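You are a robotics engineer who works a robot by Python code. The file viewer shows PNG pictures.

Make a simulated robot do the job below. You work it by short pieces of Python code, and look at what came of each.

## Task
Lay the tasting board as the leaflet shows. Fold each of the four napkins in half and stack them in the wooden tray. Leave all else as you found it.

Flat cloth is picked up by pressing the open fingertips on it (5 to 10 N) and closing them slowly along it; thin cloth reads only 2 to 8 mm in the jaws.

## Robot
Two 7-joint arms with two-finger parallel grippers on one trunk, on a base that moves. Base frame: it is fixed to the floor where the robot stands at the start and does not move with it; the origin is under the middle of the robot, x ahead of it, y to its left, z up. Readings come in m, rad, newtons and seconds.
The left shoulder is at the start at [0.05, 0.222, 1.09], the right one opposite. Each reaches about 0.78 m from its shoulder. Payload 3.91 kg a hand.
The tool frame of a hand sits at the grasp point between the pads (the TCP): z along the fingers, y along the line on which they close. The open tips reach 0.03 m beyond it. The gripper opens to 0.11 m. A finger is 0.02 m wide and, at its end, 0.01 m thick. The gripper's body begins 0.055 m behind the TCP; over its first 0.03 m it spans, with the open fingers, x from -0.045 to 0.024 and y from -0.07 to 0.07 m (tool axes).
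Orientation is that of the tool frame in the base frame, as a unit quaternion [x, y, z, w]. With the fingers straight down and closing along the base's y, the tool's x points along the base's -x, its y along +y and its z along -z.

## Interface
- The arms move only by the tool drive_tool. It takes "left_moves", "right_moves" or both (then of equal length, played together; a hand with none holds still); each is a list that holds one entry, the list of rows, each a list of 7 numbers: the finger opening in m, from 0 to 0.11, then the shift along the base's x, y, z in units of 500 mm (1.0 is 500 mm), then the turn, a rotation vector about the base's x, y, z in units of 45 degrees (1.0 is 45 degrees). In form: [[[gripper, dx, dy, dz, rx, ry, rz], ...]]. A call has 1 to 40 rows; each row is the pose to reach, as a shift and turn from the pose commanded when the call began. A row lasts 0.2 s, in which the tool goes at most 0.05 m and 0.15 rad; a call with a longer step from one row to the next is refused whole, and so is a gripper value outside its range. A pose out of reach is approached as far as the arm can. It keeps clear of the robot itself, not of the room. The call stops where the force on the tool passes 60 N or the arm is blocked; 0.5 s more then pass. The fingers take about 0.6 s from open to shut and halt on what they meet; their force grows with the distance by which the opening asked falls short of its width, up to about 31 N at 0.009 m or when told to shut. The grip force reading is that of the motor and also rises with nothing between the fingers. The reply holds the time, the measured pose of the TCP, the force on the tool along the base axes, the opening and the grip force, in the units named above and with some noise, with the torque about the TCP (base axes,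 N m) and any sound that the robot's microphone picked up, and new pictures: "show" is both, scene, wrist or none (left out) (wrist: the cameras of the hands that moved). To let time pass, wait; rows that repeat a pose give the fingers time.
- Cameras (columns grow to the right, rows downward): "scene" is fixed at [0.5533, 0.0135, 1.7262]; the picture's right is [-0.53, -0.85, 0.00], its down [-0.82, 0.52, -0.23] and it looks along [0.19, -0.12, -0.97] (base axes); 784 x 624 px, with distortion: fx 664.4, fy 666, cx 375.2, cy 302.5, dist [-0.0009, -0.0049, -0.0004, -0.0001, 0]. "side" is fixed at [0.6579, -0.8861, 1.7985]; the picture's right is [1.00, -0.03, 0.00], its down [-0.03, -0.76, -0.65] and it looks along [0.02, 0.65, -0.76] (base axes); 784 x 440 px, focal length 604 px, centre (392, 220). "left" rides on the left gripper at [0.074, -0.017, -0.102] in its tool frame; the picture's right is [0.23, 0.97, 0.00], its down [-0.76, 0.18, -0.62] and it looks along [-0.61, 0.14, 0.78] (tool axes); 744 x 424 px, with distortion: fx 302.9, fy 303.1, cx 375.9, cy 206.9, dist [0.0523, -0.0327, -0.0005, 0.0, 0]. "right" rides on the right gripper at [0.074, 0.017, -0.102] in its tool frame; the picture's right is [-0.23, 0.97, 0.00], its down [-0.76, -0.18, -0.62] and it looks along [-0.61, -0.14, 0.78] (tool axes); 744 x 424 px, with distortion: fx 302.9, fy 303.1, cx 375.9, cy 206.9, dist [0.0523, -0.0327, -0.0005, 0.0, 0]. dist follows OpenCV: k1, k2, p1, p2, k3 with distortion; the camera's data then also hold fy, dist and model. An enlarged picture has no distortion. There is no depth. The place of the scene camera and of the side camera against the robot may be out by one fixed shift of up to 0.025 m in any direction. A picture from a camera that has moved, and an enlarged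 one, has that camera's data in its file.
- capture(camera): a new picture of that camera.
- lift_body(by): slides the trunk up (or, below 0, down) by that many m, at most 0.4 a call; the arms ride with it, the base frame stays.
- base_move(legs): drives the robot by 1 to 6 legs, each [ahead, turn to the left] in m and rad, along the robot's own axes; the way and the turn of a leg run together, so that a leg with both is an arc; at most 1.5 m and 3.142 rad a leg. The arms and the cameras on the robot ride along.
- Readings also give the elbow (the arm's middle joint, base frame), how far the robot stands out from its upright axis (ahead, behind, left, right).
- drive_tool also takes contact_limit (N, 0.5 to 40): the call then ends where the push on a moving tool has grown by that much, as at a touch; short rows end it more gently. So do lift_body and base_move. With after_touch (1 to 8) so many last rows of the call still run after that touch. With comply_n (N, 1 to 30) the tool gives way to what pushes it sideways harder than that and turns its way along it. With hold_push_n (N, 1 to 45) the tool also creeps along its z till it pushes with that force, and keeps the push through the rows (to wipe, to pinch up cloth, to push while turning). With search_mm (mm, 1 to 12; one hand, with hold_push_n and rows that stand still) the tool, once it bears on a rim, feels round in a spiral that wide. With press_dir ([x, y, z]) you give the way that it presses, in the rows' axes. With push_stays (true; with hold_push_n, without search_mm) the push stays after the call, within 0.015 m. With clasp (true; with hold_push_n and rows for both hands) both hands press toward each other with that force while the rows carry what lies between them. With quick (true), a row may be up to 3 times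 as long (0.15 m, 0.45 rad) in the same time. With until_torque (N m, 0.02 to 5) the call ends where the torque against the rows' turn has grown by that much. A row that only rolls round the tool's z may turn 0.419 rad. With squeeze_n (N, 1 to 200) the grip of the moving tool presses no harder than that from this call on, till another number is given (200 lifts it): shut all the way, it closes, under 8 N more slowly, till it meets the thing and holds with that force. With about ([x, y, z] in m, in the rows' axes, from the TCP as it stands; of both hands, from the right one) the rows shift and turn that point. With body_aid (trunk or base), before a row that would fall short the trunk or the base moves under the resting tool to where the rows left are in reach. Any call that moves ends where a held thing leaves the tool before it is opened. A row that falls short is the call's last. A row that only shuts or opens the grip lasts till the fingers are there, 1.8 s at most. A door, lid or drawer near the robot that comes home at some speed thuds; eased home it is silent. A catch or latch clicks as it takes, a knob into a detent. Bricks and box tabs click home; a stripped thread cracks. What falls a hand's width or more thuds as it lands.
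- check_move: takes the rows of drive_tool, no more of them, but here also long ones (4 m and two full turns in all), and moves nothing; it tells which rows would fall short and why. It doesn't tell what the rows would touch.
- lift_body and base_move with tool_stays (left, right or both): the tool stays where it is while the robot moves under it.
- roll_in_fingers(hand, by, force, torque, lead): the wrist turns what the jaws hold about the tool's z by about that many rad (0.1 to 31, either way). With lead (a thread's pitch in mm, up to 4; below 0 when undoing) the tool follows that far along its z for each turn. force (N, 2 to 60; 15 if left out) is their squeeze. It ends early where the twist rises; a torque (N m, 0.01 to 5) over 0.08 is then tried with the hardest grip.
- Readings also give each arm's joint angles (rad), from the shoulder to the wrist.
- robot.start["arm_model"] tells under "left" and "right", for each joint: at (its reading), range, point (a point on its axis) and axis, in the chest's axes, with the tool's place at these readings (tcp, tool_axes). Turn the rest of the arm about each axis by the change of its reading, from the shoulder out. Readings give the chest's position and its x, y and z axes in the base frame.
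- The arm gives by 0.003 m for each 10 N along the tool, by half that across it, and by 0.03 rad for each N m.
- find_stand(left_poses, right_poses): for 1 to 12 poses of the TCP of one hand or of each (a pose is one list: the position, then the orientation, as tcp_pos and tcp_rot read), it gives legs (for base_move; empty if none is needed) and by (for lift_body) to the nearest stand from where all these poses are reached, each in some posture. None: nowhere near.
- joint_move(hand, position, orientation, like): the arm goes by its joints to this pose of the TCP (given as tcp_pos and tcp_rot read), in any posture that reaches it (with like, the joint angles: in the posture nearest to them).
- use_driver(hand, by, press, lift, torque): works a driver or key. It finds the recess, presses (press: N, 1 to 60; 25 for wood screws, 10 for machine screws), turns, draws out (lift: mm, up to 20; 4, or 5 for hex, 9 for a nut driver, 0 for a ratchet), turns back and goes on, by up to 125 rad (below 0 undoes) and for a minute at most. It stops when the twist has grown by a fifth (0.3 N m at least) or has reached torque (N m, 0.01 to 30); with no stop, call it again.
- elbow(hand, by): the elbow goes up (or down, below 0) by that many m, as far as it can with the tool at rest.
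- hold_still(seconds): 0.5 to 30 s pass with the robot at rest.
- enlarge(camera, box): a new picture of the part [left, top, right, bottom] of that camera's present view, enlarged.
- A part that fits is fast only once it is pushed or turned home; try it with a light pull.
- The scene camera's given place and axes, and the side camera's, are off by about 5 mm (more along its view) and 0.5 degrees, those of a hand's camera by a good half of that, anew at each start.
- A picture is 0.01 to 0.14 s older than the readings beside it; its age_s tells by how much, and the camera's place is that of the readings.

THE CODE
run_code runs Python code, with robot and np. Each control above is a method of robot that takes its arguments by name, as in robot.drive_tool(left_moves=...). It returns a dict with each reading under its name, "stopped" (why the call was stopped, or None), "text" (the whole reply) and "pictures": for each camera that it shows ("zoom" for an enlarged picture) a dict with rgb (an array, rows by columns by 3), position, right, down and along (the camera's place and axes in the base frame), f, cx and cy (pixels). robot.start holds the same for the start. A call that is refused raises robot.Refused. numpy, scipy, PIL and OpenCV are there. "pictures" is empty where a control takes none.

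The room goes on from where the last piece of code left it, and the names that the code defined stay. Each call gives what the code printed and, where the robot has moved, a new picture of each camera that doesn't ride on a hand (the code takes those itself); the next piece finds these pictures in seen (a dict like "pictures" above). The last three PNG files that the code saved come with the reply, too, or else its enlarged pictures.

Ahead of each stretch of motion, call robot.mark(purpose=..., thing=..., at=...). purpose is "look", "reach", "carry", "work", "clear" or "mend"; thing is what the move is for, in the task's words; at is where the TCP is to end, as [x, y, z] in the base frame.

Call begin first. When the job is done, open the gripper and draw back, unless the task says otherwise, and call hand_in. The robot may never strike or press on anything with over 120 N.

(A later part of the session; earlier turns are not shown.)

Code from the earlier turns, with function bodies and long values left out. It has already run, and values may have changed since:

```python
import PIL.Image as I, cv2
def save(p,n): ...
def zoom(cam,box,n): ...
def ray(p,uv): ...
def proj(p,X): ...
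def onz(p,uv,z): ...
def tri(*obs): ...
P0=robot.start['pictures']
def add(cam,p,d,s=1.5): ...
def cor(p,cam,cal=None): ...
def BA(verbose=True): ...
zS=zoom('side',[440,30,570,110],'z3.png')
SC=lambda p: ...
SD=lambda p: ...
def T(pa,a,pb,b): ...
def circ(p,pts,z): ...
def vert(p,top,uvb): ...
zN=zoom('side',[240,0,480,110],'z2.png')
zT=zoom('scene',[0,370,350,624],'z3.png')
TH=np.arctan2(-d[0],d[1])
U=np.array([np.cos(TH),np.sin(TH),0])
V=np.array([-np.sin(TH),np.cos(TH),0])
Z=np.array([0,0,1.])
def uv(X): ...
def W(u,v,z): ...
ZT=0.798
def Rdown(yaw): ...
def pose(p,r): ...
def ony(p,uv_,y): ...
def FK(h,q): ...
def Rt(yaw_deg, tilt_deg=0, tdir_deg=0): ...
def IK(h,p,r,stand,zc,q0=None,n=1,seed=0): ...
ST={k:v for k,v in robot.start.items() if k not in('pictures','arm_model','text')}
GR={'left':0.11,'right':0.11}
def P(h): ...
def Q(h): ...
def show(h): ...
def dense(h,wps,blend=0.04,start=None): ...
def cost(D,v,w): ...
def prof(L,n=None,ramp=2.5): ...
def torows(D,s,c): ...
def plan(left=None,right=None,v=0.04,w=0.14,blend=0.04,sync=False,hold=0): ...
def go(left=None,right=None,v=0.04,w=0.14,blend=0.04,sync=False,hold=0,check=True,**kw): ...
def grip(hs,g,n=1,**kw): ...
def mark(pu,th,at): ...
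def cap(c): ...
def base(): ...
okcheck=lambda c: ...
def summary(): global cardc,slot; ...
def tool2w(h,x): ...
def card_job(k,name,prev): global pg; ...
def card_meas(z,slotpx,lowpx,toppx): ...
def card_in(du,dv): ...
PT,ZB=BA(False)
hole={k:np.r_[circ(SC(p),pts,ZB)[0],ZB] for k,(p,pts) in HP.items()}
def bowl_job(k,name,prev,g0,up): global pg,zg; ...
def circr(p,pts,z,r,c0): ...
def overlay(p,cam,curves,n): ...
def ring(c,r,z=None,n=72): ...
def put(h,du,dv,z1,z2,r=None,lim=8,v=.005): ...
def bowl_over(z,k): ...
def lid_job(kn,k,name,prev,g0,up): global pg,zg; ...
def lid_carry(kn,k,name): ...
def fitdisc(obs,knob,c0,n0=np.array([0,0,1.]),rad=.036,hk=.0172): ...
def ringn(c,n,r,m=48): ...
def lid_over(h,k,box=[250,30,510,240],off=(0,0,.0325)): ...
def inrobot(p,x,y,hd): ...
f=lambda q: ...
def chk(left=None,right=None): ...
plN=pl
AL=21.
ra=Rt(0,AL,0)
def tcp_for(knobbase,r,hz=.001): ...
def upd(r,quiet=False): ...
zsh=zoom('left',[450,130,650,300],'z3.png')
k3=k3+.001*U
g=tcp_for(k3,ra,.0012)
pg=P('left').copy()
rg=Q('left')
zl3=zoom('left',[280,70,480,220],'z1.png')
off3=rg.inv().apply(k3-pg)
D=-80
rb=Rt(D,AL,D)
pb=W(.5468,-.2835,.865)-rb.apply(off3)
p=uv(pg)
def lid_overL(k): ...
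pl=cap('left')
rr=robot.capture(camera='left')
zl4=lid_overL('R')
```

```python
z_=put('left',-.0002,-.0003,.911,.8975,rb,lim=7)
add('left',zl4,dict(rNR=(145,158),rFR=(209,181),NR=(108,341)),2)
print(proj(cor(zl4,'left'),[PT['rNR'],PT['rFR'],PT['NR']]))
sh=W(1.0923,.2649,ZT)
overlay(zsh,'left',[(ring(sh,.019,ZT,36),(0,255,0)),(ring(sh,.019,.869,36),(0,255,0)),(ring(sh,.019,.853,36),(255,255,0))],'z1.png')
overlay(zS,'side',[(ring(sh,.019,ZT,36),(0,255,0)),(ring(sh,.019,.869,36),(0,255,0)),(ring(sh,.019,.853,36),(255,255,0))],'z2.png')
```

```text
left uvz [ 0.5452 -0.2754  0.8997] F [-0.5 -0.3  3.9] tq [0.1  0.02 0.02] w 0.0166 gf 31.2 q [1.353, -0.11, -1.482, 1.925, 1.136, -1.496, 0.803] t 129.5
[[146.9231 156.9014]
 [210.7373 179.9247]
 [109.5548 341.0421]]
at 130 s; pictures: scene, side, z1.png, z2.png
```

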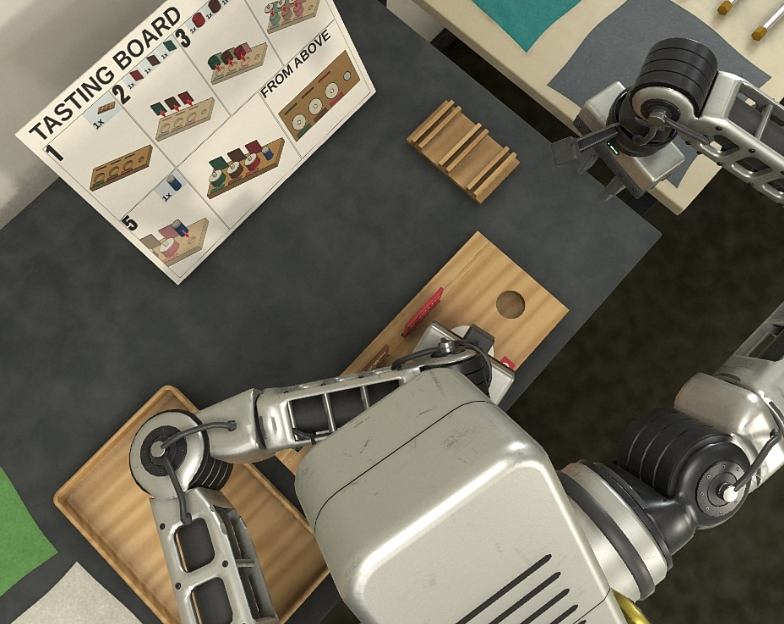

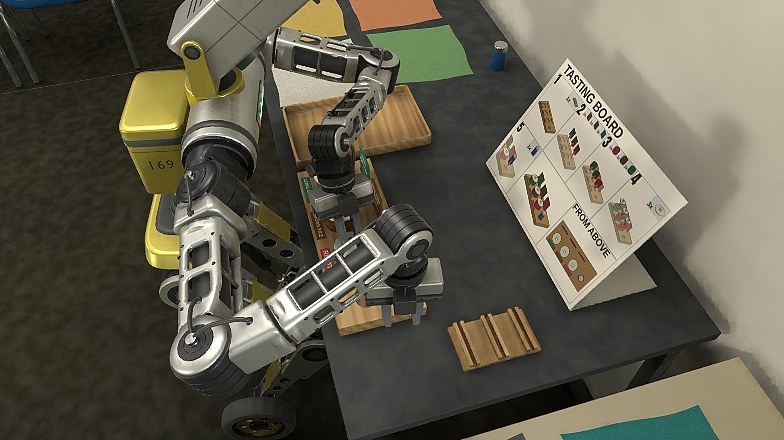

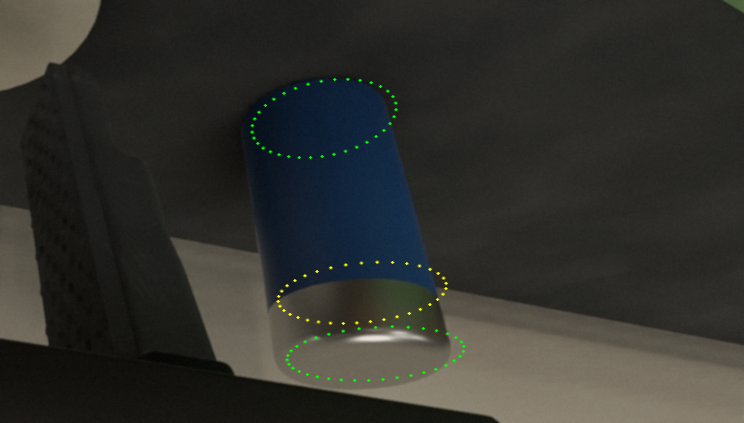

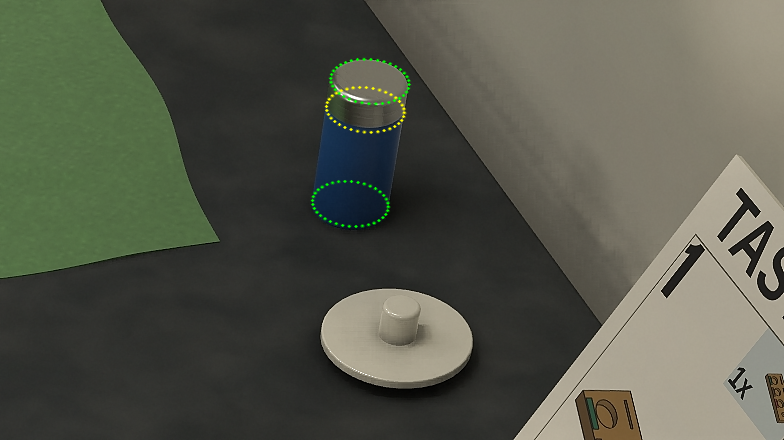

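```python
sh=W(1.0925,.2622,ZT);AS=37.;rs=Rt(10,AS,10)
gs=sh+Z*.055-rs.apply([0,0,.012])
p=uv(P('left'))
mark('clear','lid on the red bowl',W(p[0],p[1]+.01,.96))
grip('left',.034)
mark('reach','blue shaker',gs)
go(left=[(W(p[0],p[1]+.015,.965),rb),(W(.72,-.12,.965),Rt(-50,26,-50),.05),(W(.97,.235,.93),rs,.062),(gs-rs.apply([0,0,.045]),rs,.062)],blend=[.025,.06,.05])
z=zoom('left',[260,20,500,260],'z1.png')
overlay(z,'left',[(ring(sh,.019,ZT,36),(0,255,0)),(ring(sh,.019,.871,36),(0,255,0)),(ring(sh,.019,.856,36),(255,255,0))],'z1.png')
```

```text
left uvz [ 0.5453 -0.2755  0.8997] F [-0.9  0.8 -0.6] tq [-0.05 -0.11  0.06] w 0.0344 gf 0.1 q [1.353, -0.108, -1.48, 1.925, 1.136, -1.496, 0.805] t 130.5
left uvz [1.0588 0.2569 0.8958] F [ 1.3 -1.4 -0.4] tq [0.19 0.   0.8 ] w 0.0618 gf 0.1 q [1.276, 0.813, -1.124, 0.937, 0.974, -1.059, 0.515] t 135.5
at 135 s; pictures: scene, side, z1.png
```

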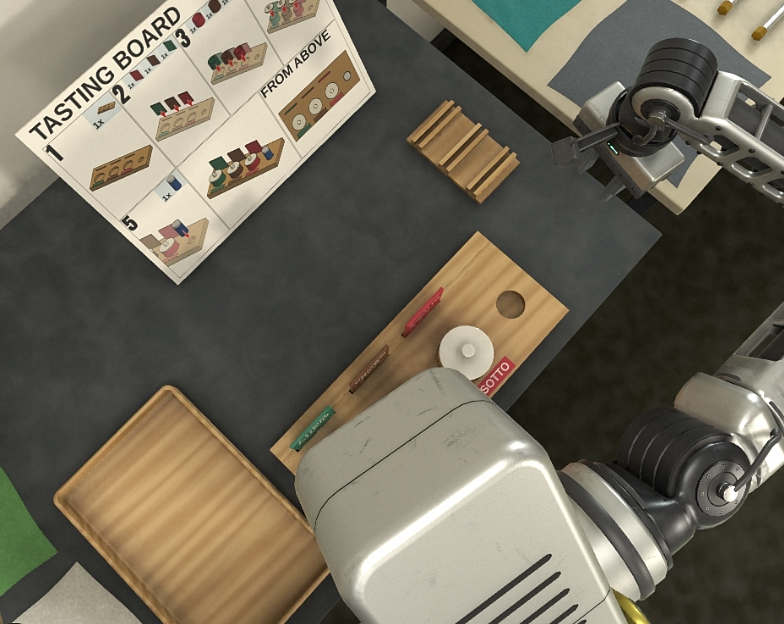

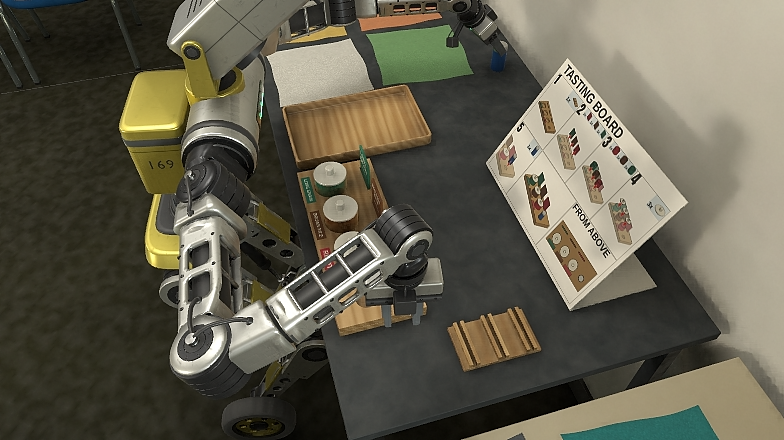

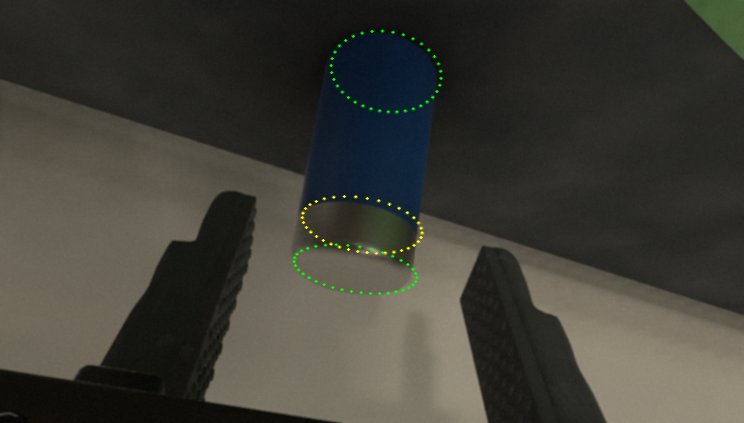

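```python
sh=sh-.0005*V;gs=sh+Z*.055-rs.apply([0,0,.012])
go(left=[(gs,rs,.052)],v=.02)
grip('left',0.0,n=2)
assert ST['left_grip_width']>.03
pg=P('left').copy();rg=Q('left');offs=rg.inv().apply(sh-pg);offs[1]=0;print(offs)
zg=zoom('left',[260,0,500,240],'z2.png')
overlay(zg,'left',[(ring(tool2w('left',offs),.019,None,36),(0,255,0)),(ring(tool2w('left',offs),.019,.871,36),(0,255,0)),(ring(tool2w('left',offs),.019,.856,36),(255,255,0))],'z2.png')
D=-72;rb=Rt(D,AS,D)
ps=W(*uv(hole['S'])[:2],.8125)-rb.apply(offs)
mark('carry','blue shaker to the small recess',ps)
p=uv(pg)
r=go(left=[(W(p[0]-.004,p[1],.895),),(W(.80,0.0,.925),Rt(-35,AS,-35)),(W(.69,-.22,.99),Rt(-62,AS,-62)),(ps+[0,0,.11],rb),(ps+[0,0,.022],rb)],blend=[.015,.06,.04,.03],v=.028)
zl5=zoom('left',[280,0,480,130],'z1.png');kc=tool2w('left',offs);print('pred',uv(kc),uv(hole['S']))
overlay(zl5,'left',[(ring(kc,.019,None,36),(0,255,0)),(ring(hole['S'],.0205,None,36),(0,255,255))],'z1.png')
```

```text
left uvz [1.0861 0.2597 0.8624] F [ 1.3 -1.1 -0.7] tq [ 0.1  -0.07  0.76] w 0.0525 gf 0.1 q [1.283, 0.654, -1.11, 0.614, 0.997, -0.927, 0.361] t 136.7
left uvz [1.0855 0.2604 0.8631] F [ 0.8 -0.3 -0.9] tq [ 0.15 -0.09  0.71] w 0.037 gf 31.2 q [1.281, 0.658, -1.11, 0.621, 0.995, -0.929, 0.363] t 137.5
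[0.0336 0.     0.0562]
left uvz [ 0.5441 -0.3775  0.8991] F [ 1.6 -0.5 -1.4] tq [ 0.14  0.2  -0.04] w 0.0374 gf 30.5 q [1.314, -0.316, -1.555, 1.681, 0.81, -1.307, 0.969] t 145.4
pred [ 0.5465 -0.3842  0.834 ] [ 0.5468 -0.3839  0.8255]
at 145 s; pictures: scene, side, z2.png, z1.png
```

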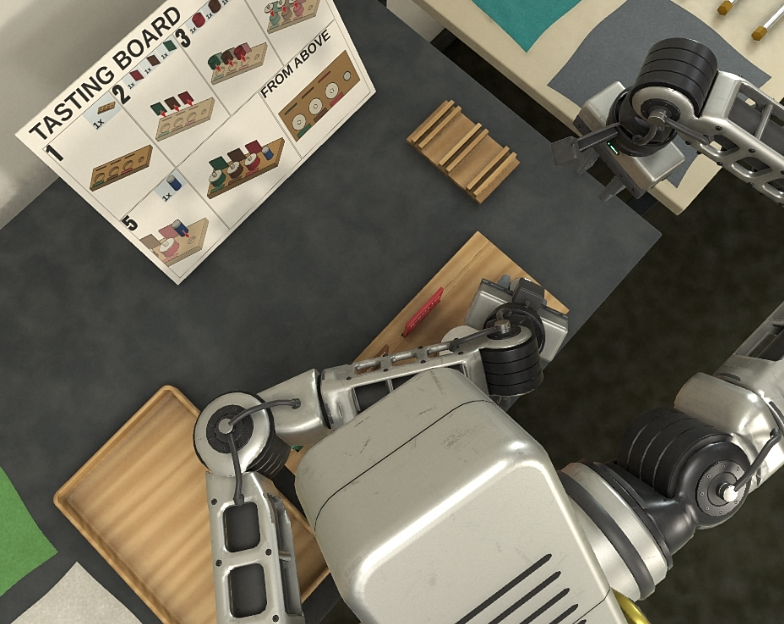

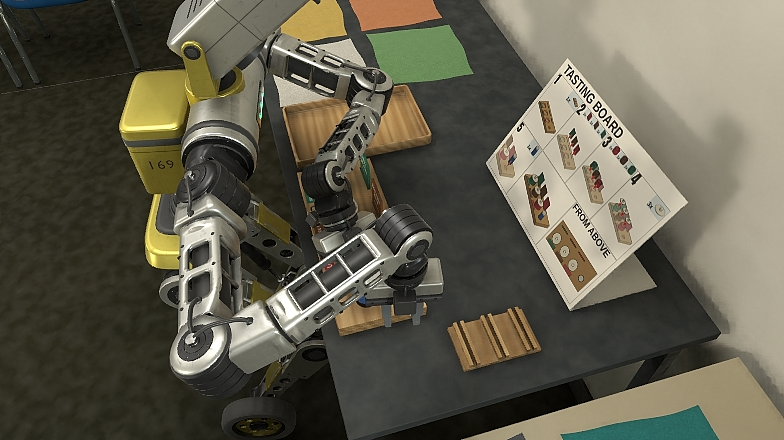

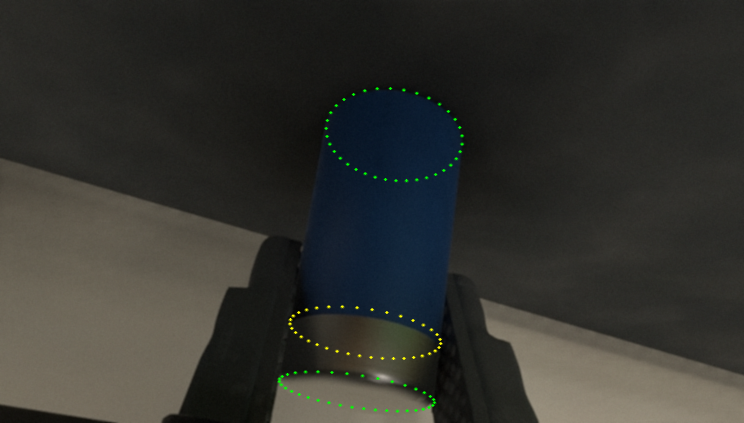

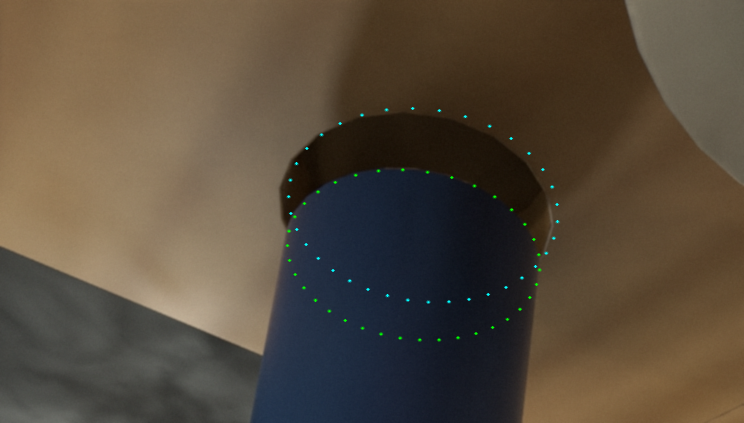

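```python
c5=cor(zl5,'left')
hh,e1=circr(c5,[(280,190),(291,160),(313,138),(360,118),(410,113),(465,124),(512,152),(543,187),(553,215)],ZB,.0206,hole['S'])
ss,e2=circr(c5,[(288,228),(305,198),(355,173),(405,168),(455,177),(500,198),(530,230)],kc[2],.019,kc)
print(hh,e1,ss,e2);d=hh-ss;print(d)
assert np.linalg.norm(d)<.003
z_=put('left',d[0],d[1],.894,.8755,rb,lim=8)
print(uv(tool2w('left',offs)))
zz=zoom('left',[280,0,480,130],'z1.png')
```

```text
[ 0.5463 -0.3853] [ 0.0002  0.0002  0.0001 -0.0001 -0.     -0.     -0.0003  0.0001  0.0005] [ 0.5463 -0.384 ] [ 0.      0.0002 -0.0001 -0.0001 -0.0001  0.0001  0.0001]
[ 0.     -0.0013]
left uvz [ 0.5447 -0.3789  0.8772] F [-1.3  0.9  4.1] tq [-0.13 -0.13  0.17] w 0.0374 gf 30.9 q [1.274, -0.312, -1.6, 1.66, 0.768, -1.269, 0.974] t 147.2
[ 0.5471 -0.3857  0.8121]
at 147 s; pictures: scene, side, z1.png
```

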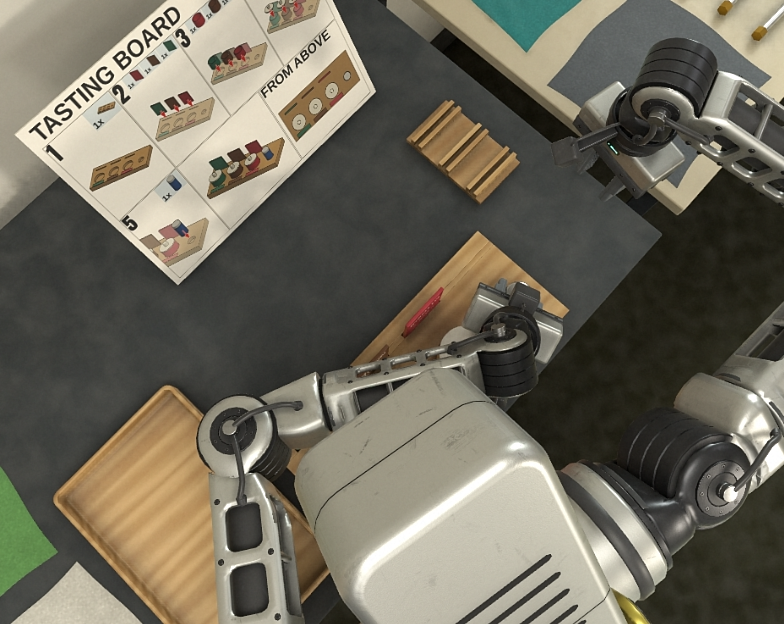

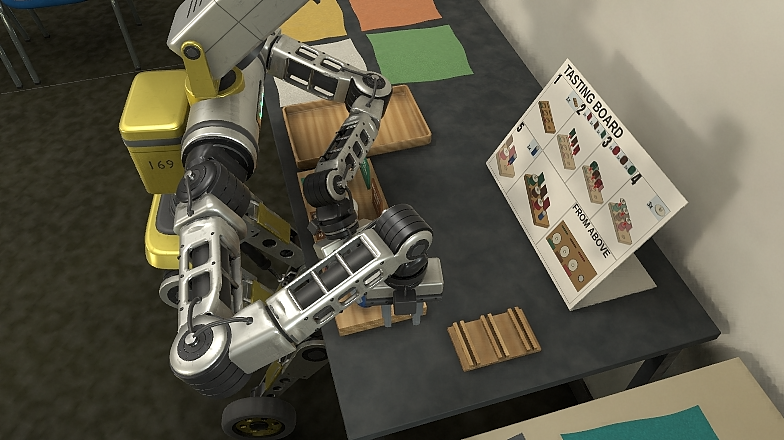

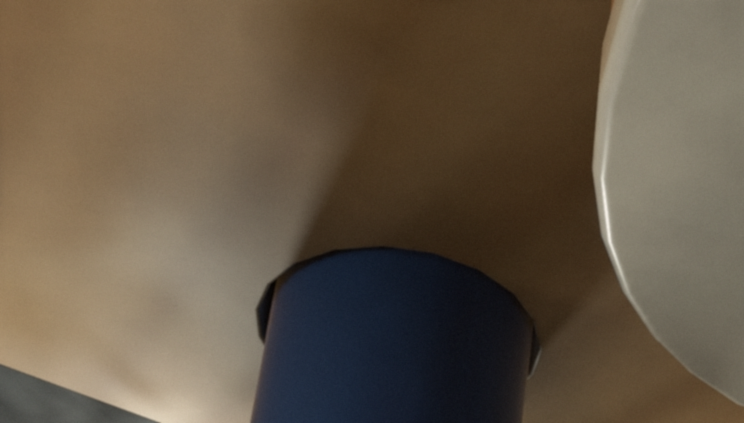

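```python
import time
PT,ZB=BA(False)
cN=cor(plN,'left');sN=SD(zN)
print('green',[uv(onz(sN,p,ZT+.001))[:2] for p in [(468,278),(763,241),(682,81),(411,112)]],[uv(onz(cN,p,ZT+.001))[:2] for p in [(470,11),(408,252)]])
print('orange',[uv(onz(sN,p,ZT+.001))[:2] for p in [(398,101),(661,58)]],[uv(onz(cN,p,ZT+.001))[:2] for p in [(651,254),(744,25),(744,137)]])
print('white',[uv(onz(sN,p,ZT+.001))[:2] for p in [(438,292),(361,126)]],uv(onz(cor(P0['left'],'left'),(660,111),ZT))[:2])
print('yellow',[uv(onz(sN,p,ZT+.001))[:2] for p in [(350,114),(45,4)]])
def stand_of(res):
    if res['legs'] is None: return None
    x,y,hd=ST['robot x, y, heading']
    for a,t in res['legs']:
        x+=a*np.cos(hd+t/2);y+=a*np.sin(hd+t/2);hd+=t
    return uv([x,y])[:2],round(np.degrees(hd-TH),1),res['by']
t0=time.time()
for X in (.80,.86,.90,.94,.98):
    res=robot.find_stand(left_poses=[pose(W(X,.65,.83),Rt(-90))],right_poses=[pose(W(X,.21,.83),Rt(-90))]);print(X,stand_of(res),round(time.time()-t0,1))
res=robot.find_stand(left_poses=[pose(W(.755,.12,.85),Rt(180))],right_poses=[pose(W(.555,.12,.85),Rt(180))]);print('tray',stand_of(res))
```

```text
green [array([0.7663, 0.2742]), array([1.0172, 0.2532]), array([1.0343, 0.5004]), array([0.7829, 0.5213])] [array([0.784 , 0.5216]), array([1.0336, 0.5022])]
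orange [array([0.7761, 0.5417]), array([1.0287, 0.5423])] [array([1.026 , 0.7957]), array([0.7821, 0.7287]), array([0.8713, 0.794 ])]
white [array([0.7378, 0.2633]), array([0.7344, 0.5123])] [0.4872 0.2655]
yellow [array([0.7295, 0.5335]), array([0.4924, 0.7977])]
0.8 (array([0.3237, 0.3175]), np.float64(3.4), 0.0) 0.3
0.86 (array([0.3536, 0.4644]), np.float64(3.5), -0.2) 0.6
0.9 (array([0.3536, 0.4644]), np.float64(-11.6), -0.2) 0.9
0.94 None 1.1
0.98 None 1.4
tray (array([0.2634, 0.0236]), np.float64(-11.6), -0.3)
at 147 s; pictures: scene, side
```

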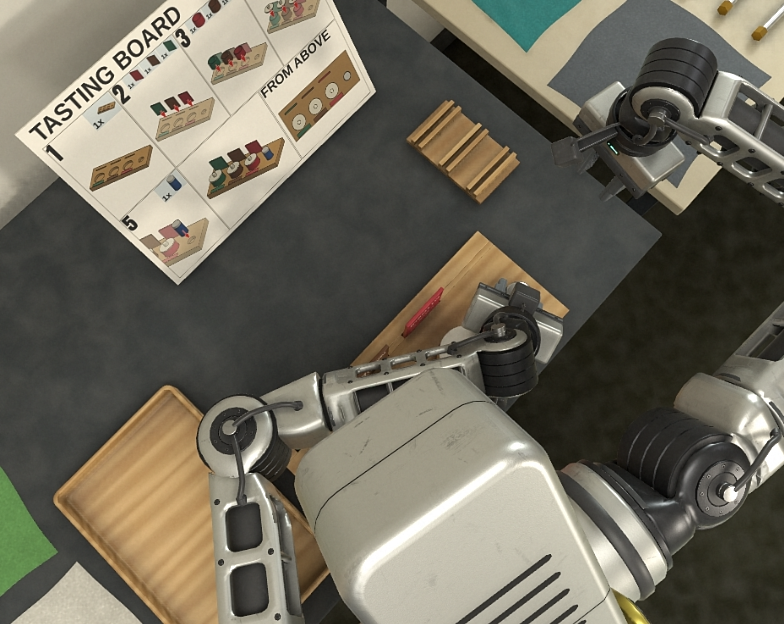

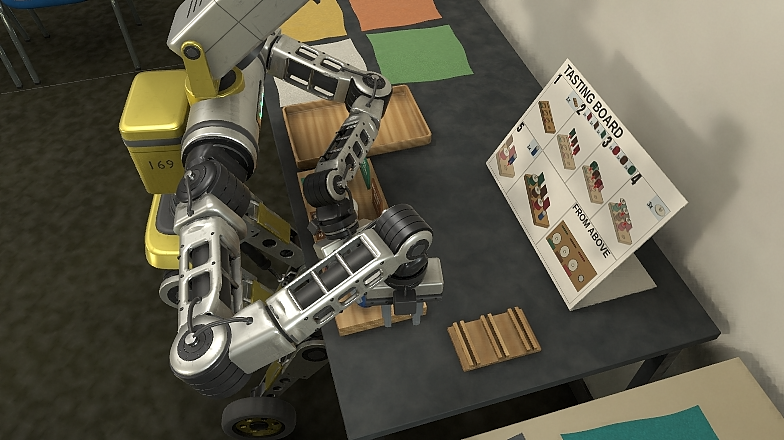

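```python
rng=np.random.default_rng(1);SS=[];t0=time.time()
for i in range(150):
    X=rng.uniform(.9,1.2);Y=rng.uniform(.1,.75);zz_=rng.uniform(1.15,1.6);d_=rng.uniform(-60,60)
    ps=[pose(W(X,Y,zz_),Rt(d_,75,d_))]
    res=robot.find_stand(**{('left_poses' if i%2 else 'right_poses'):ps});s=stand_of(res)
    if s is not None: SS.append((s[0][0],s[0][1],s[1],s[2]))
    if time.time()-t0>100: break
SS=np.array(SS);print(len(SS))
for by in sorted(set(SS[:,3])):
    A=SS[SS[:,3]==by];print('by',by,[(int(h),round(float(A[np.round(A[:,2])==h][:,0].max()),3)) for h in sorted(set(np.round(A[:,2])))])
```

```text
129
by 0.0 [(-102, 0.767), (-72, 1.632), (-27, 0.266), (-12, 0.856), (3, 0.324), (18, 0.28), (78, 0.25)]
by 0.1 [(-102, 0.856), (-72, 1.632), (-42, 0.782), (-27, 0.709), (-26, 0.25), (-12, 0.856), (3, 0.324), (4, 0.309), (18, 0.28), (48, 1.632), (78, 1.632)]
at 147 s; pictures: scene, side
```

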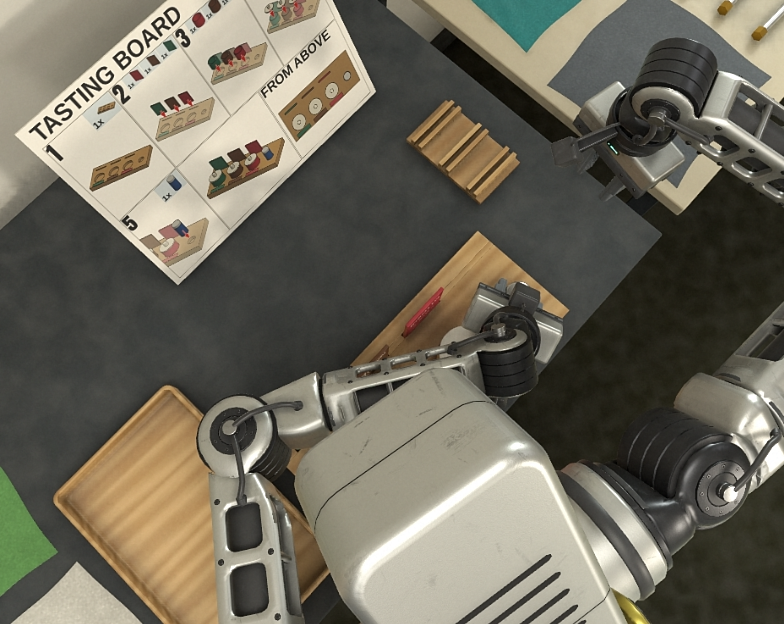

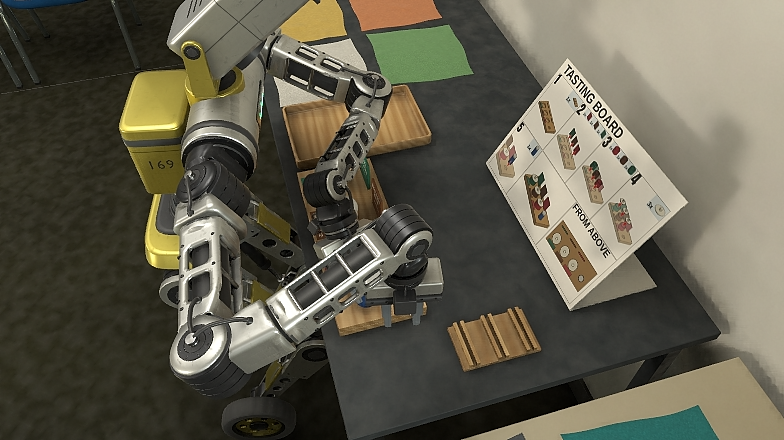

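```python
A=SS[(SS[:,1]<.85)&(SS[:,0]<.6)]
for h in sorted(set(np.round(A[:,2]))):
    B=A[np.round(A[:,2])==h];print(h,sorted(set((round(float(b[0]),3),round(float(b[1]),2),float(b[3])) for b in B))[-4:])
print(sorted(set((round(float(b[0]),2),round(float(b[1]),2),round(float(b[2]))) for b in SS[(SS[:,1]>=.85)])))
```

```text
-72.0 [(0.235, 0.26, 0.1), (0.248, -0.05, 0.1), (0.25, 0.33, 0.1)]
-42.0 [(0.221, 0.57, 0.1), (0.235, 0.26, 0.1), (0.248, -0.05, 0.1), (0.25, 0.33, 0.1)]
-27.0 [(0.266, 0.41, 0.0), (0.266, 0.41, 0.1)]
-26.0 [(0.25, 0.33, 0.1)]
-12.0 [(0.25, 0.33, 0.1), (0.294, 0.17, 0.1), (0.322, -0.06, 0.0), (0.322, -0.06, 0.1)]
3.0 [(0.278, 0.1, 0.1), (0.294, 0.17, 0.1), (0.324, 0.32, 0.0), (0.324, 0.32, 0.1)]
4.0 [(0.309, 0.24, 0.1)]
18.0 [(0.266, 0.41, 0.1), (0.278, 0.1, 0.0), (0.28, 0.48, 0.0), (0.28, 0.48, 0.1)]
48.0 [(0.221, 0.57, 0.1), (0.235, 0.26, 0.1), (0.25, 0.33, 0.1)]
78.0 [(0.235, 0.26, 0.1), (0.248, -0.05, 0.1), (0.25, 0.33, 0.0), (0.25, 0.33, 0.1)]
[(0.56, 1.11, -12), (0.64, 1.1, -12), (0.71, 1.08, -27), (0.71, 1.08, -12), (0.77, 0.99, -102), (0.77, 0.99, -72), (0.78, 1.07, -102), (0.78, 1.07, -42), (0.78, 1.07, -12), (0.86, 1.05, -102), (0.86, 1.05, -12)]
at 147 s; pictures: none, as the robot has not moved
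```

```python
def BODY(x,y,z):
    c=np.array(ST['chest position']);hd=ST['robot x, y, heading'][2]
    return np.array([c[0]+x*np.cos(hd)-y*np.sin(hd),c[1]+x*np.sin(hd)+y*np.cos(hd),z])
def HD(): return np.degrees(ST['robot x, y, heading'][2]-TH)
mark('clear','blue shaker',BODY(.375,.09,.99))
grip('left',.056)
p=P('left')
go(left=[(p-rb.apply([0,0,.055])+[0,0,.01],rb),(W(.575,-.29,.985),Rt(-80,22,-72)),(BODY(.385,.09,.99),Rt(-90+HD()),.05)],
   right=[(W(.60,-.51,1.0),),(W(.63,-.47,1.0),),(BODY(.385,-.11,.99),Rt(-90+HD()),.05)],sync=True,blend=.03)
save(cap('right'),'r.png');save(cap('left'),'l.png')
```

```text
left uvz [ 0.5449 -0.3789  0.8751] F [-1.4  0.1  0.8] tq [-0.12 -0.11  0.19] w 0.0562 gf 0.1 q [1.272, -0.312, -1.6, 1.653, 0.775, -1.267, 0.969] t 147.8
left uvz [ 0.718  -0.0573  0.9905] F [-2.3 -0.4  1.2] tq [ 0.04 -0.44 -0.26] w 0.0503 gf 0.0 q [1.669, 0.559, -1.377, 1.911, 1.735, -1.768, -0.195] t 151.1
right uvz [ 0.6779 -0.2532  0.9903] F [-0.9 -0.8 -1.7] tq [ 0.19 -0.13 -0.21] w 0.0485 gf 0.0 q [1.951, 0.627, -1.709, 1.936, -1.251, 1.546, -0.286] t 151.1
at 151 s; pictures: scene, side, r.png, l.png
```

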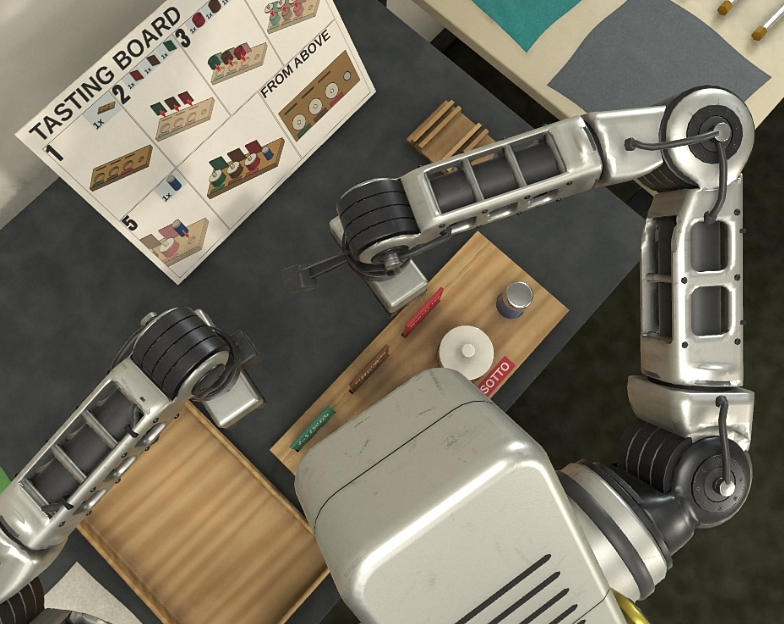

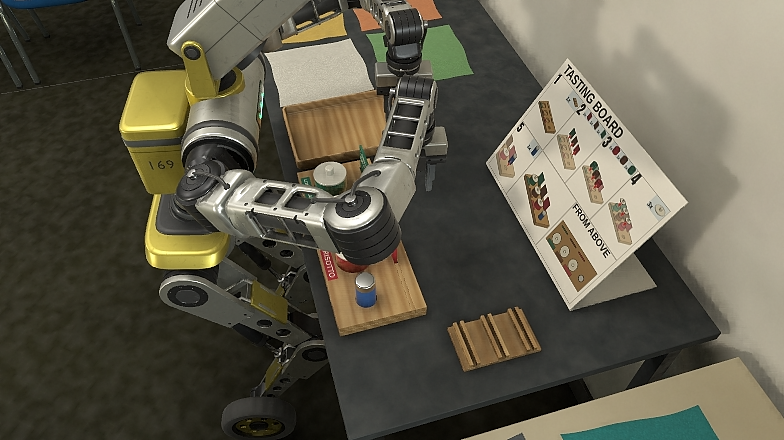

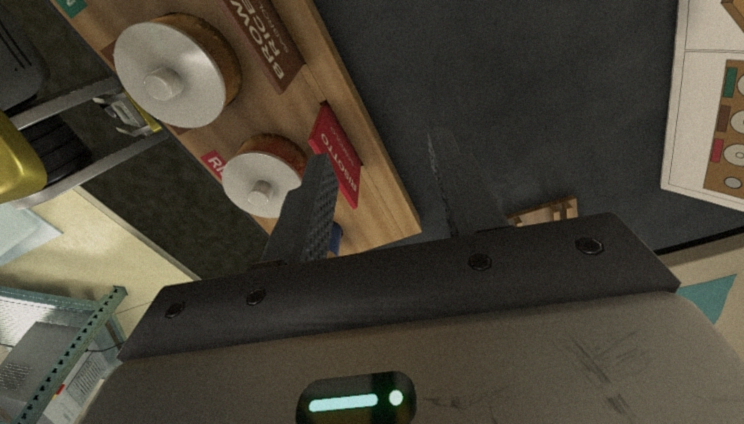

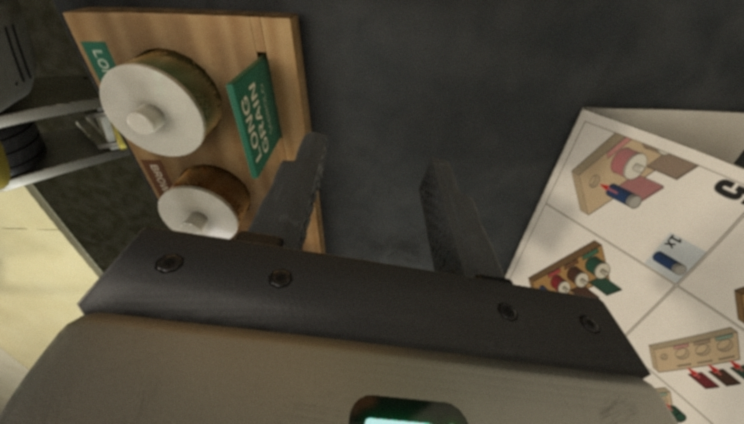

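```python
qL=np.array(ST['left_joint angles']);qR=np.array(ST['right_joint angles'])
def Rlay(t): return Rt(-180,t,-90)   # closing along v, cameras toward +u; fingers lean toward -v
for stp in ((.228,.40,-50),(.228,.36,-42)):
    print(stp)
    for n,v_,z_,t in (('hover',.06,.99,0),('mid',.13,.90,20),('end',.185,.845,40)):
        a=IK('left',W(.748,v_,z_),Rlay(t),stp,1.09,qL)[0];b=IK('right',W(.558,v_,z_),Rlay(t),stp,1.09,qR)[0];print(' ',n,*a,'|',*b)
for n,stp,c,z_ in (('white',(.228,.40,0),(.61,.39),.83),('green',(.318,.40,0),(.90,.387),.83),('greenup',(.318,.40,0),(.88,.387),.98),('yellow',(.228,.40,30),(.61,.665),.83),('orange',(.318,.60,0),(.903,.668),.83)):
    a=IK('left',W(c[0],c[1]+.095,z_),Rt(-90),stp,1.09,qL)[0];b=IK('right',W(c[0],c[1]-.095,z_),Rt(-90),stp,1.09,qR)[0];print(n,*a,'|',*b)
```

```text
(0.228, 0.4, -50)
  hover 0.0 0.37 [ 1.81  0.32 -1.77  0.81  1.82 -1.64 -1.79] [0.67 0.34 1.16] | 0.0 0.45 [ 1.93  0.05 -1.8   1.22 -1.16  1.51  0.25] [0.27 0.01 1.19]
  mid 0.0 0.75 [ 1.46  0.86 -1.45  1.56  1.5  -1.26 -1.57] [0.73 0.48 1.07] | 0.0 0.25 [ 1.78 -0.15 -1.83  1.43 -1.59  1.54  0.69] [0.32 0.04 1.15]
  end 0.0 0.67 [ 0.93  1.17 -1.11  1.84  1.37 -0.8  -1.68] [0.71 0.59 1.02] | 0.0003 0.0 [ 1.44 -0.4  -1.81  1.33 -2.09  1.9   0.85] [0.36 0.1  1.05]
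(0.228, 0.36, -42)
  hover 0.0 0.37 [ 1.81  0.22 -1.76  0.82  1.84 -1.63 -1.82] [0.66 0.33 1.16] | 0.0 0.54 [ 1.97  0.2  -1.81  1.47 -1.16  1.47  0.46] [ 0.29 -0.05  1.2 ]
  mid 0.0 0.75 [ 1.47  0.76 -1.46  1.55  1.52 -1.26 -1.63] [0.71 0.48 1.07] | 0.0 0.32 [ 1.83 -0.09 -1.87  1.57 -1.52  1.53  0.88] [0.36 0.   1.16]
  end 0.0 0.71 [ 0.96  1.07 -1.13  1.8   1.41 -0.85 -1.78] [0.68 0.59 1.01] | 0.0001 0.0 [ 1.58 -0.4  -1.92  1.39 -1.83  1.84  1.06] [0.4  0.08 1.09]
white 0.0 0.58 [ 1.52  0.55 -1.76  1.93  1.46 -1.39 -0.17] [0.54 0.76 1.07] | 0.0 0.55 [ 1.54  0.61 -1.78  1.96 -1.68  1.37 -0.21] [0.53 0.02 1.08]
green 0.0 0.54 [ 1.46  0.14 -1.62  0.8   1.54 -1.45 -0.9 ] [0.66 0.64 1.06] | 0.0 0.59 [ 1.49  0.21 -1.7   0.86 -1.53  1.41 -0.92] [0.66 0.13 1.06]
greenup 0.0 0.41 [ 1.82  0.2  -1.76  0.97  1.85 -1.59 -0.83] [0.66 0.66 1.16] | 0.0 0.45 [ 1.86  0.27 -1.84  1.02 -1.24  1.56 -0.86] [0.65 0.12 1.17]
yellow 0.0 0.6 [ 1.5   0.46 -1.69  1.38  1.54 -1.41 -1.17] [0.34 0.85 1.07] | 0.0 0.65 [ 1.55  0.38 -1.78  1.72 -1.62  1.36  0.3 ] [0.67 0.3  1.08]
orange 0.0 0.57 [ 1.47  0.34 -1.63  0.92  1.55 -1.44 -0.99] [0.65 0.9  1.06] | 0.0001 0.33 [ 1.46 -0.07 -1.65  0.56 -1.57  1.44 -0.93] [0.66 0.42 1.06]
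at 151 s; pictures: none, as the robot has not moved
```

```python
for stp in ((.228,.36,-38),):
    for n,v_,z_,t in (('hover',.06,.99,5),('mid',.13,.90,18),('end',.185,.845,32)):
        a=IK('left',W(.748,v_,z_),Rlay(t),stp,1.09,qL)[0];b=IK('right',W(.558,v_,z_),Rlay(t),stp,1.09,qR)[0];print(' ',n,*a,'|',*b)
x,y,hd=ST['robot x, y, heading'];b0=uv([x,y]);h0=hd-TH
d1=(b0[0]-.226)/np.cos(h0);v1=b0[1]-d1*np.sin(h0)
legs=[[-float(d1),0.0],[0.0,float(-np.pi/2-h0)],[-float(.36-v1),0.0],[0.0,float(np.pi/2)]];print(legs)
mark('reach','white napkin',W(.61,.39,.99))
r=upd(robot.base_move(legs=legs));base();show('left');show('right')
pl=cap('left');pr=cap('right');save(pl,'l.png');save(pr,'r.png')
```

```text
hover 0.0 0.43 [ 1.78  0.16 -1.68  0.79  1.79 -1.58 -1.85] [0.65 0.35 1.15] | 0.0 0.52 [ 2.01  0.27 -1.84  1.57 -1.22  1.48  0.56] [ 0.3  -0.06  1.21]
  mid 0.0 0.72 [ 1.5   0.63 -1.5   1.44  1.54 -1.28 -1.67] [0.7  0.47 1.07] | 0.0 0.41 [ 1.85  0.01 -1.89  1.64 -1.5   1.49  0.92] [ 0.37 -0.01  1.17]
  end 0.0 0.81 [ 1.13  0.91 -1.25  1.7   1.4  -1.02 -1.75] [0.68 0.57 1.01] | 0.0001 0.13 [ 1.66 -0.27 -1.93  1.51 -1.71  1.7   1.11] [0.41 0.06 1.11]
[[-0.09790123985924164, 0.0], [0.0, -1.3671078542532116], [-0.405101398002526, 0.0], [0.0, 1.5707963267948966]]
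base uv [0.2117 0.353  0.    ] head 2.7107508456787603 chest [0.1187, 0.3934, 1.0902] [0.44, 0.29, 0.42, 0.44]
left uvz [0.593  0.4577 0.9902] F [-2.4 -0.   0.5] tq [ 0.1  -0.4  -0.21] w 0.0503 gf 0.1 q [1.667, 0.557, -1.375, 1.913, 1.733, -1.768, -0.194] t 161.4
right uvz [0.6026 0.2589 0.9897] F [ 0.6  0.2 -2.3] tq [-0.07  0.2  -0.12] w 0.0485 gf 0.1 q [1.95, 0.625, -1.709, 1.936, -1.253, 1.546, -0.284] t 161.4
at 161 s; pictures: scene, side, l.png, r.png
```

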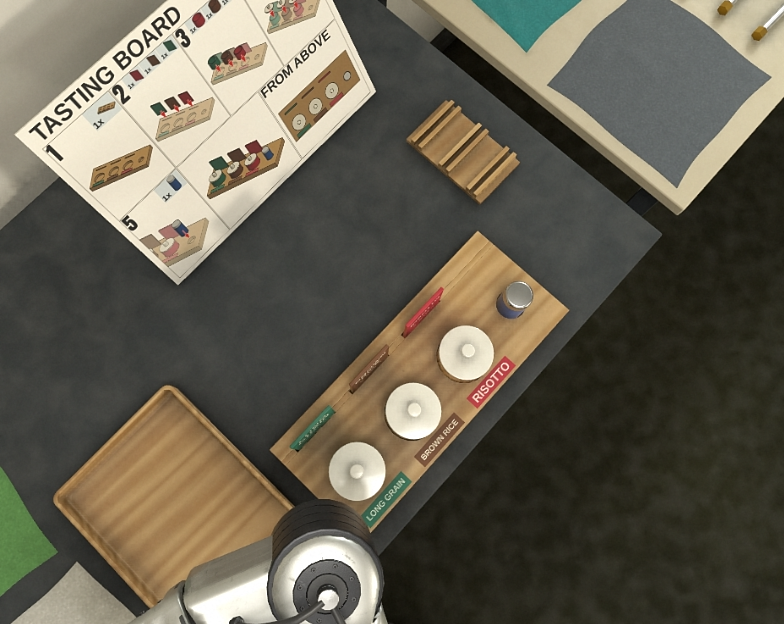

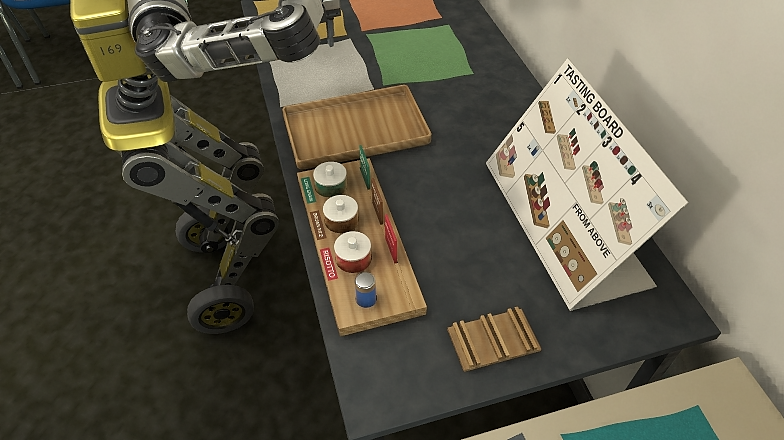

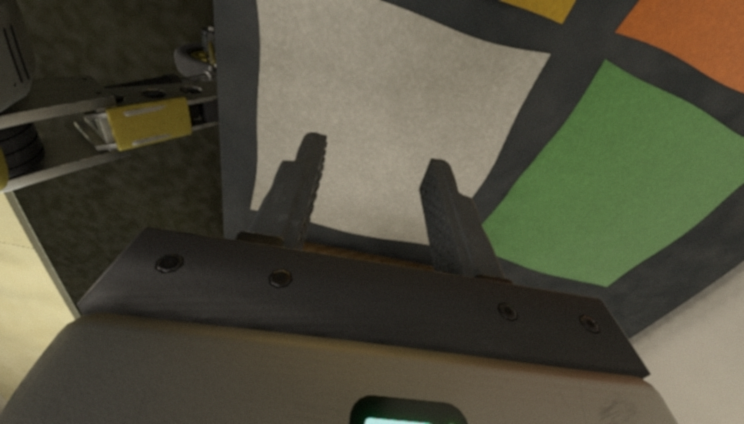

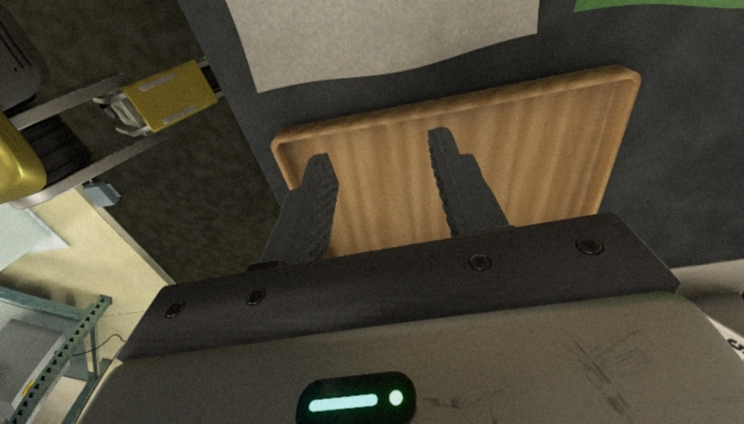

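```python
def topview(p,cam,ur,vr,z,n=None,s=1500,grid=.05):
    us=np.arange(ur[1],ur[0],-1/s);vs=np.arange(vr[1],vr[0],-1/s);VV,UU=np.meshgrid(vs,us)
    X=UU.reshape(-1,1)*U+VV.reshape(-1,1)*V+z*Z;c=cor(p,cam);q=proj(c,X).astype(np.float32)
    Y=X-c['position'];zc=Y@c['along'];bad=(zc<=0.01)|(np.linalg.norm(Y,axis=1)/np.maximum(zc,1e-6)>1.85);q[bad]=-10
    im=cv2.remap(p['rgb'],q[:,0].reshape(UU.shape),q[:,1].reshape(UU.shape),cv2.INTER_CUBIC)
    if grid:
        for u in np.arange(np.ceil(ur[0]/grid)*grid,ur[1],grid):
            y=int((ur[1]-u)*s);cv2.line(im,(0,y),(12,y),(0,255,255));cv2.putText(im,'%.2f'%u,(14,y+4),0,.4,(0,255,255))
            for v in np.arange(np.ceil(vr[0]/grid)*grid,vr[1],grid): cv2.circle(im,(int((vr[1]-v)*s),y),1,(0,255,255),-1)
        for v in np.arange(np.ceil(vr[0]/grid)*grid,vr[1],grid):
            x=int((vr[1]-v)*s);cv2.putText(im,'%.2f'%v,(x-14,12),0,.4,(0,255,255))
    if n: save(im,n)
    return im
zN2=zoom('side',[240,0,480,135],'z1.png')
topview(zN2,'side',(.44,1.08),(.2,.84),ZT+.001,'z1.png',s=1200)
topview(zT,'scene',(.44,.88),(-.04,.30),.826,'z2.png')
cl,cr=cor(pl,'left'),cor(pr,'right')
print('white FL',uv(onz(cl,(549,53),ZT+.001)),'NR',uv(onz(cr,(257,93),ZT+.001)),'FR',uv(onz(cr,(536,34),ZT+.001)))
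print('green',[uv(onz(cl,q,ZT+.001))[:2] for q in((605,59),(607,287))],uv(onz(cr,(574,12),ZT+.001)))
```

```text
white FL [0.733  0.5136 0.799 ] NR [0.4847 0.2618 0.799 ] FR [0.7378 0.2624 0.799 ]
green [array([0.7831, 0.5224]), array([1.0172, 0.2528])] [0.7659 0.2729 0.799 ]
at 161 s; pictures: z1.png, z2.png
```

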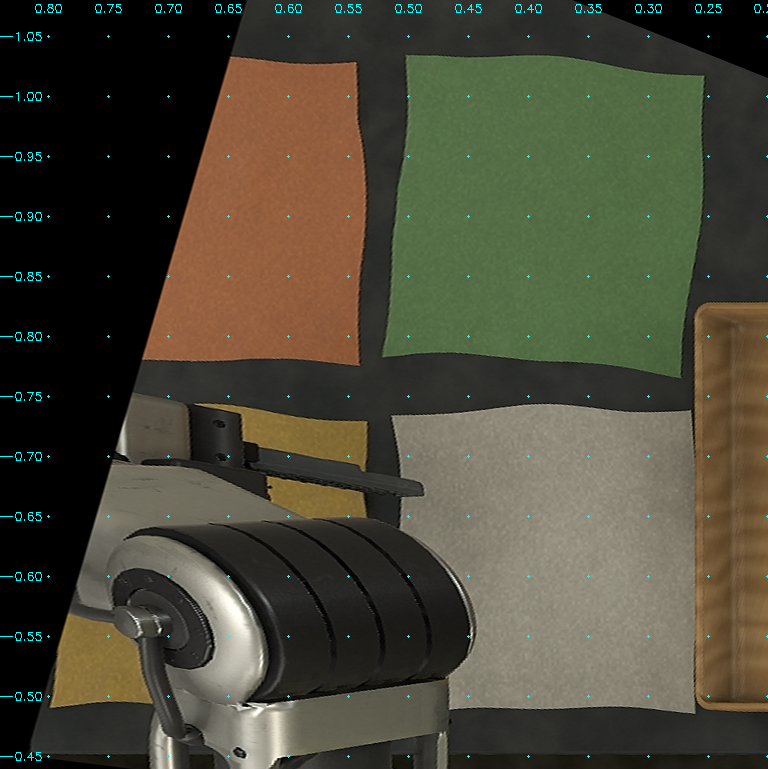

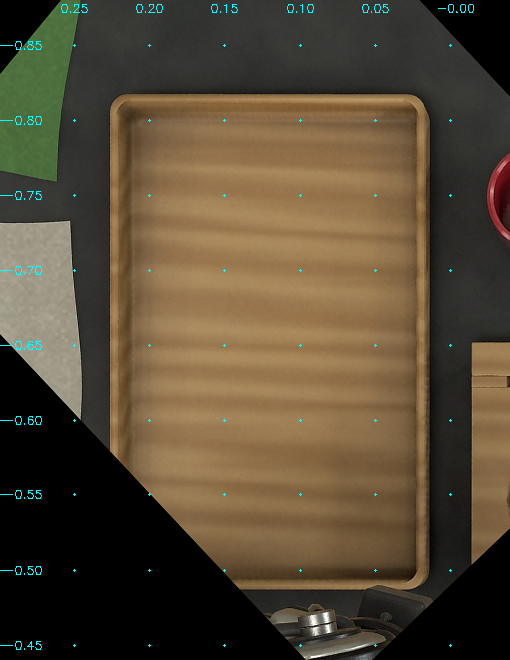

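```python
def nap_pts(c,ang,hw=.098):
    e=W(-np.sin(np.radians(ang)),np.cos(np.radians(ang)),0);C=W(c[0],c[1],0);return C+hw*e,C-hw*e,Rt(-90+ang)
def nap_reach(name,c,ang,op=.05,via=None):
    a,b,rr=nap_pts(c,ang)
    mark('reach',name,a+Z*.832)
    go(left=[(a+Z*.885,rr,op),(a+Z*.836,rr,op)],right=[(b+Z*.885,rr,op),(b+Z*.836,rr,op)],sync=True,blend=.035)
def nap_pinch(name,op=.05,f=7,n0=3,n=8):
    mark('work',name+' (pinch at its middle line)',P('left'))
    rows=[[op,0,0,0,0,0,0]]*n0+[[float(g),0,0,0,0,0,0] for g in np.linspace(op,0,n+1)[1:]]+[[0.0,0,0,0,0,0,0]]*2
    r=upd(robot.drive_tool(left_moves=[rows],right_moves=[rows],hold_push_n=f))
    GR['left']=GR['right']=0.0;show('left');show('right')
def look():
    global pl,pr
    pl=cap('left');pr=cap('right');save(np.vstack([pl['rgb'],pr['rgb']]),'lr.png')
nap_reach('white napkin',(.6125,.381),0)
look()
```

```text
left uvz [0.6122 0.479  0.8363] F [-1.1  0.5  0.8] tq [ 0.05 -0.26 -0.17] w 0.0503 gf 0.1 q [1.393, 0.616, -1.573, 1.881, 1.398, -1.518, -0.347] t 163.2
right uvz [0.6124 0.2832 0.836 ] F [-0.   0.3 -0.6] tq [ 0.04 -0.13 -0.12] w 0.0485 gf 0.2 q [1.672, 0.506, -1.908, 1.876, -1.569, 1.274, -0.176] t 163.2
at 163 s; pictures: scene, side, lr.png
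```

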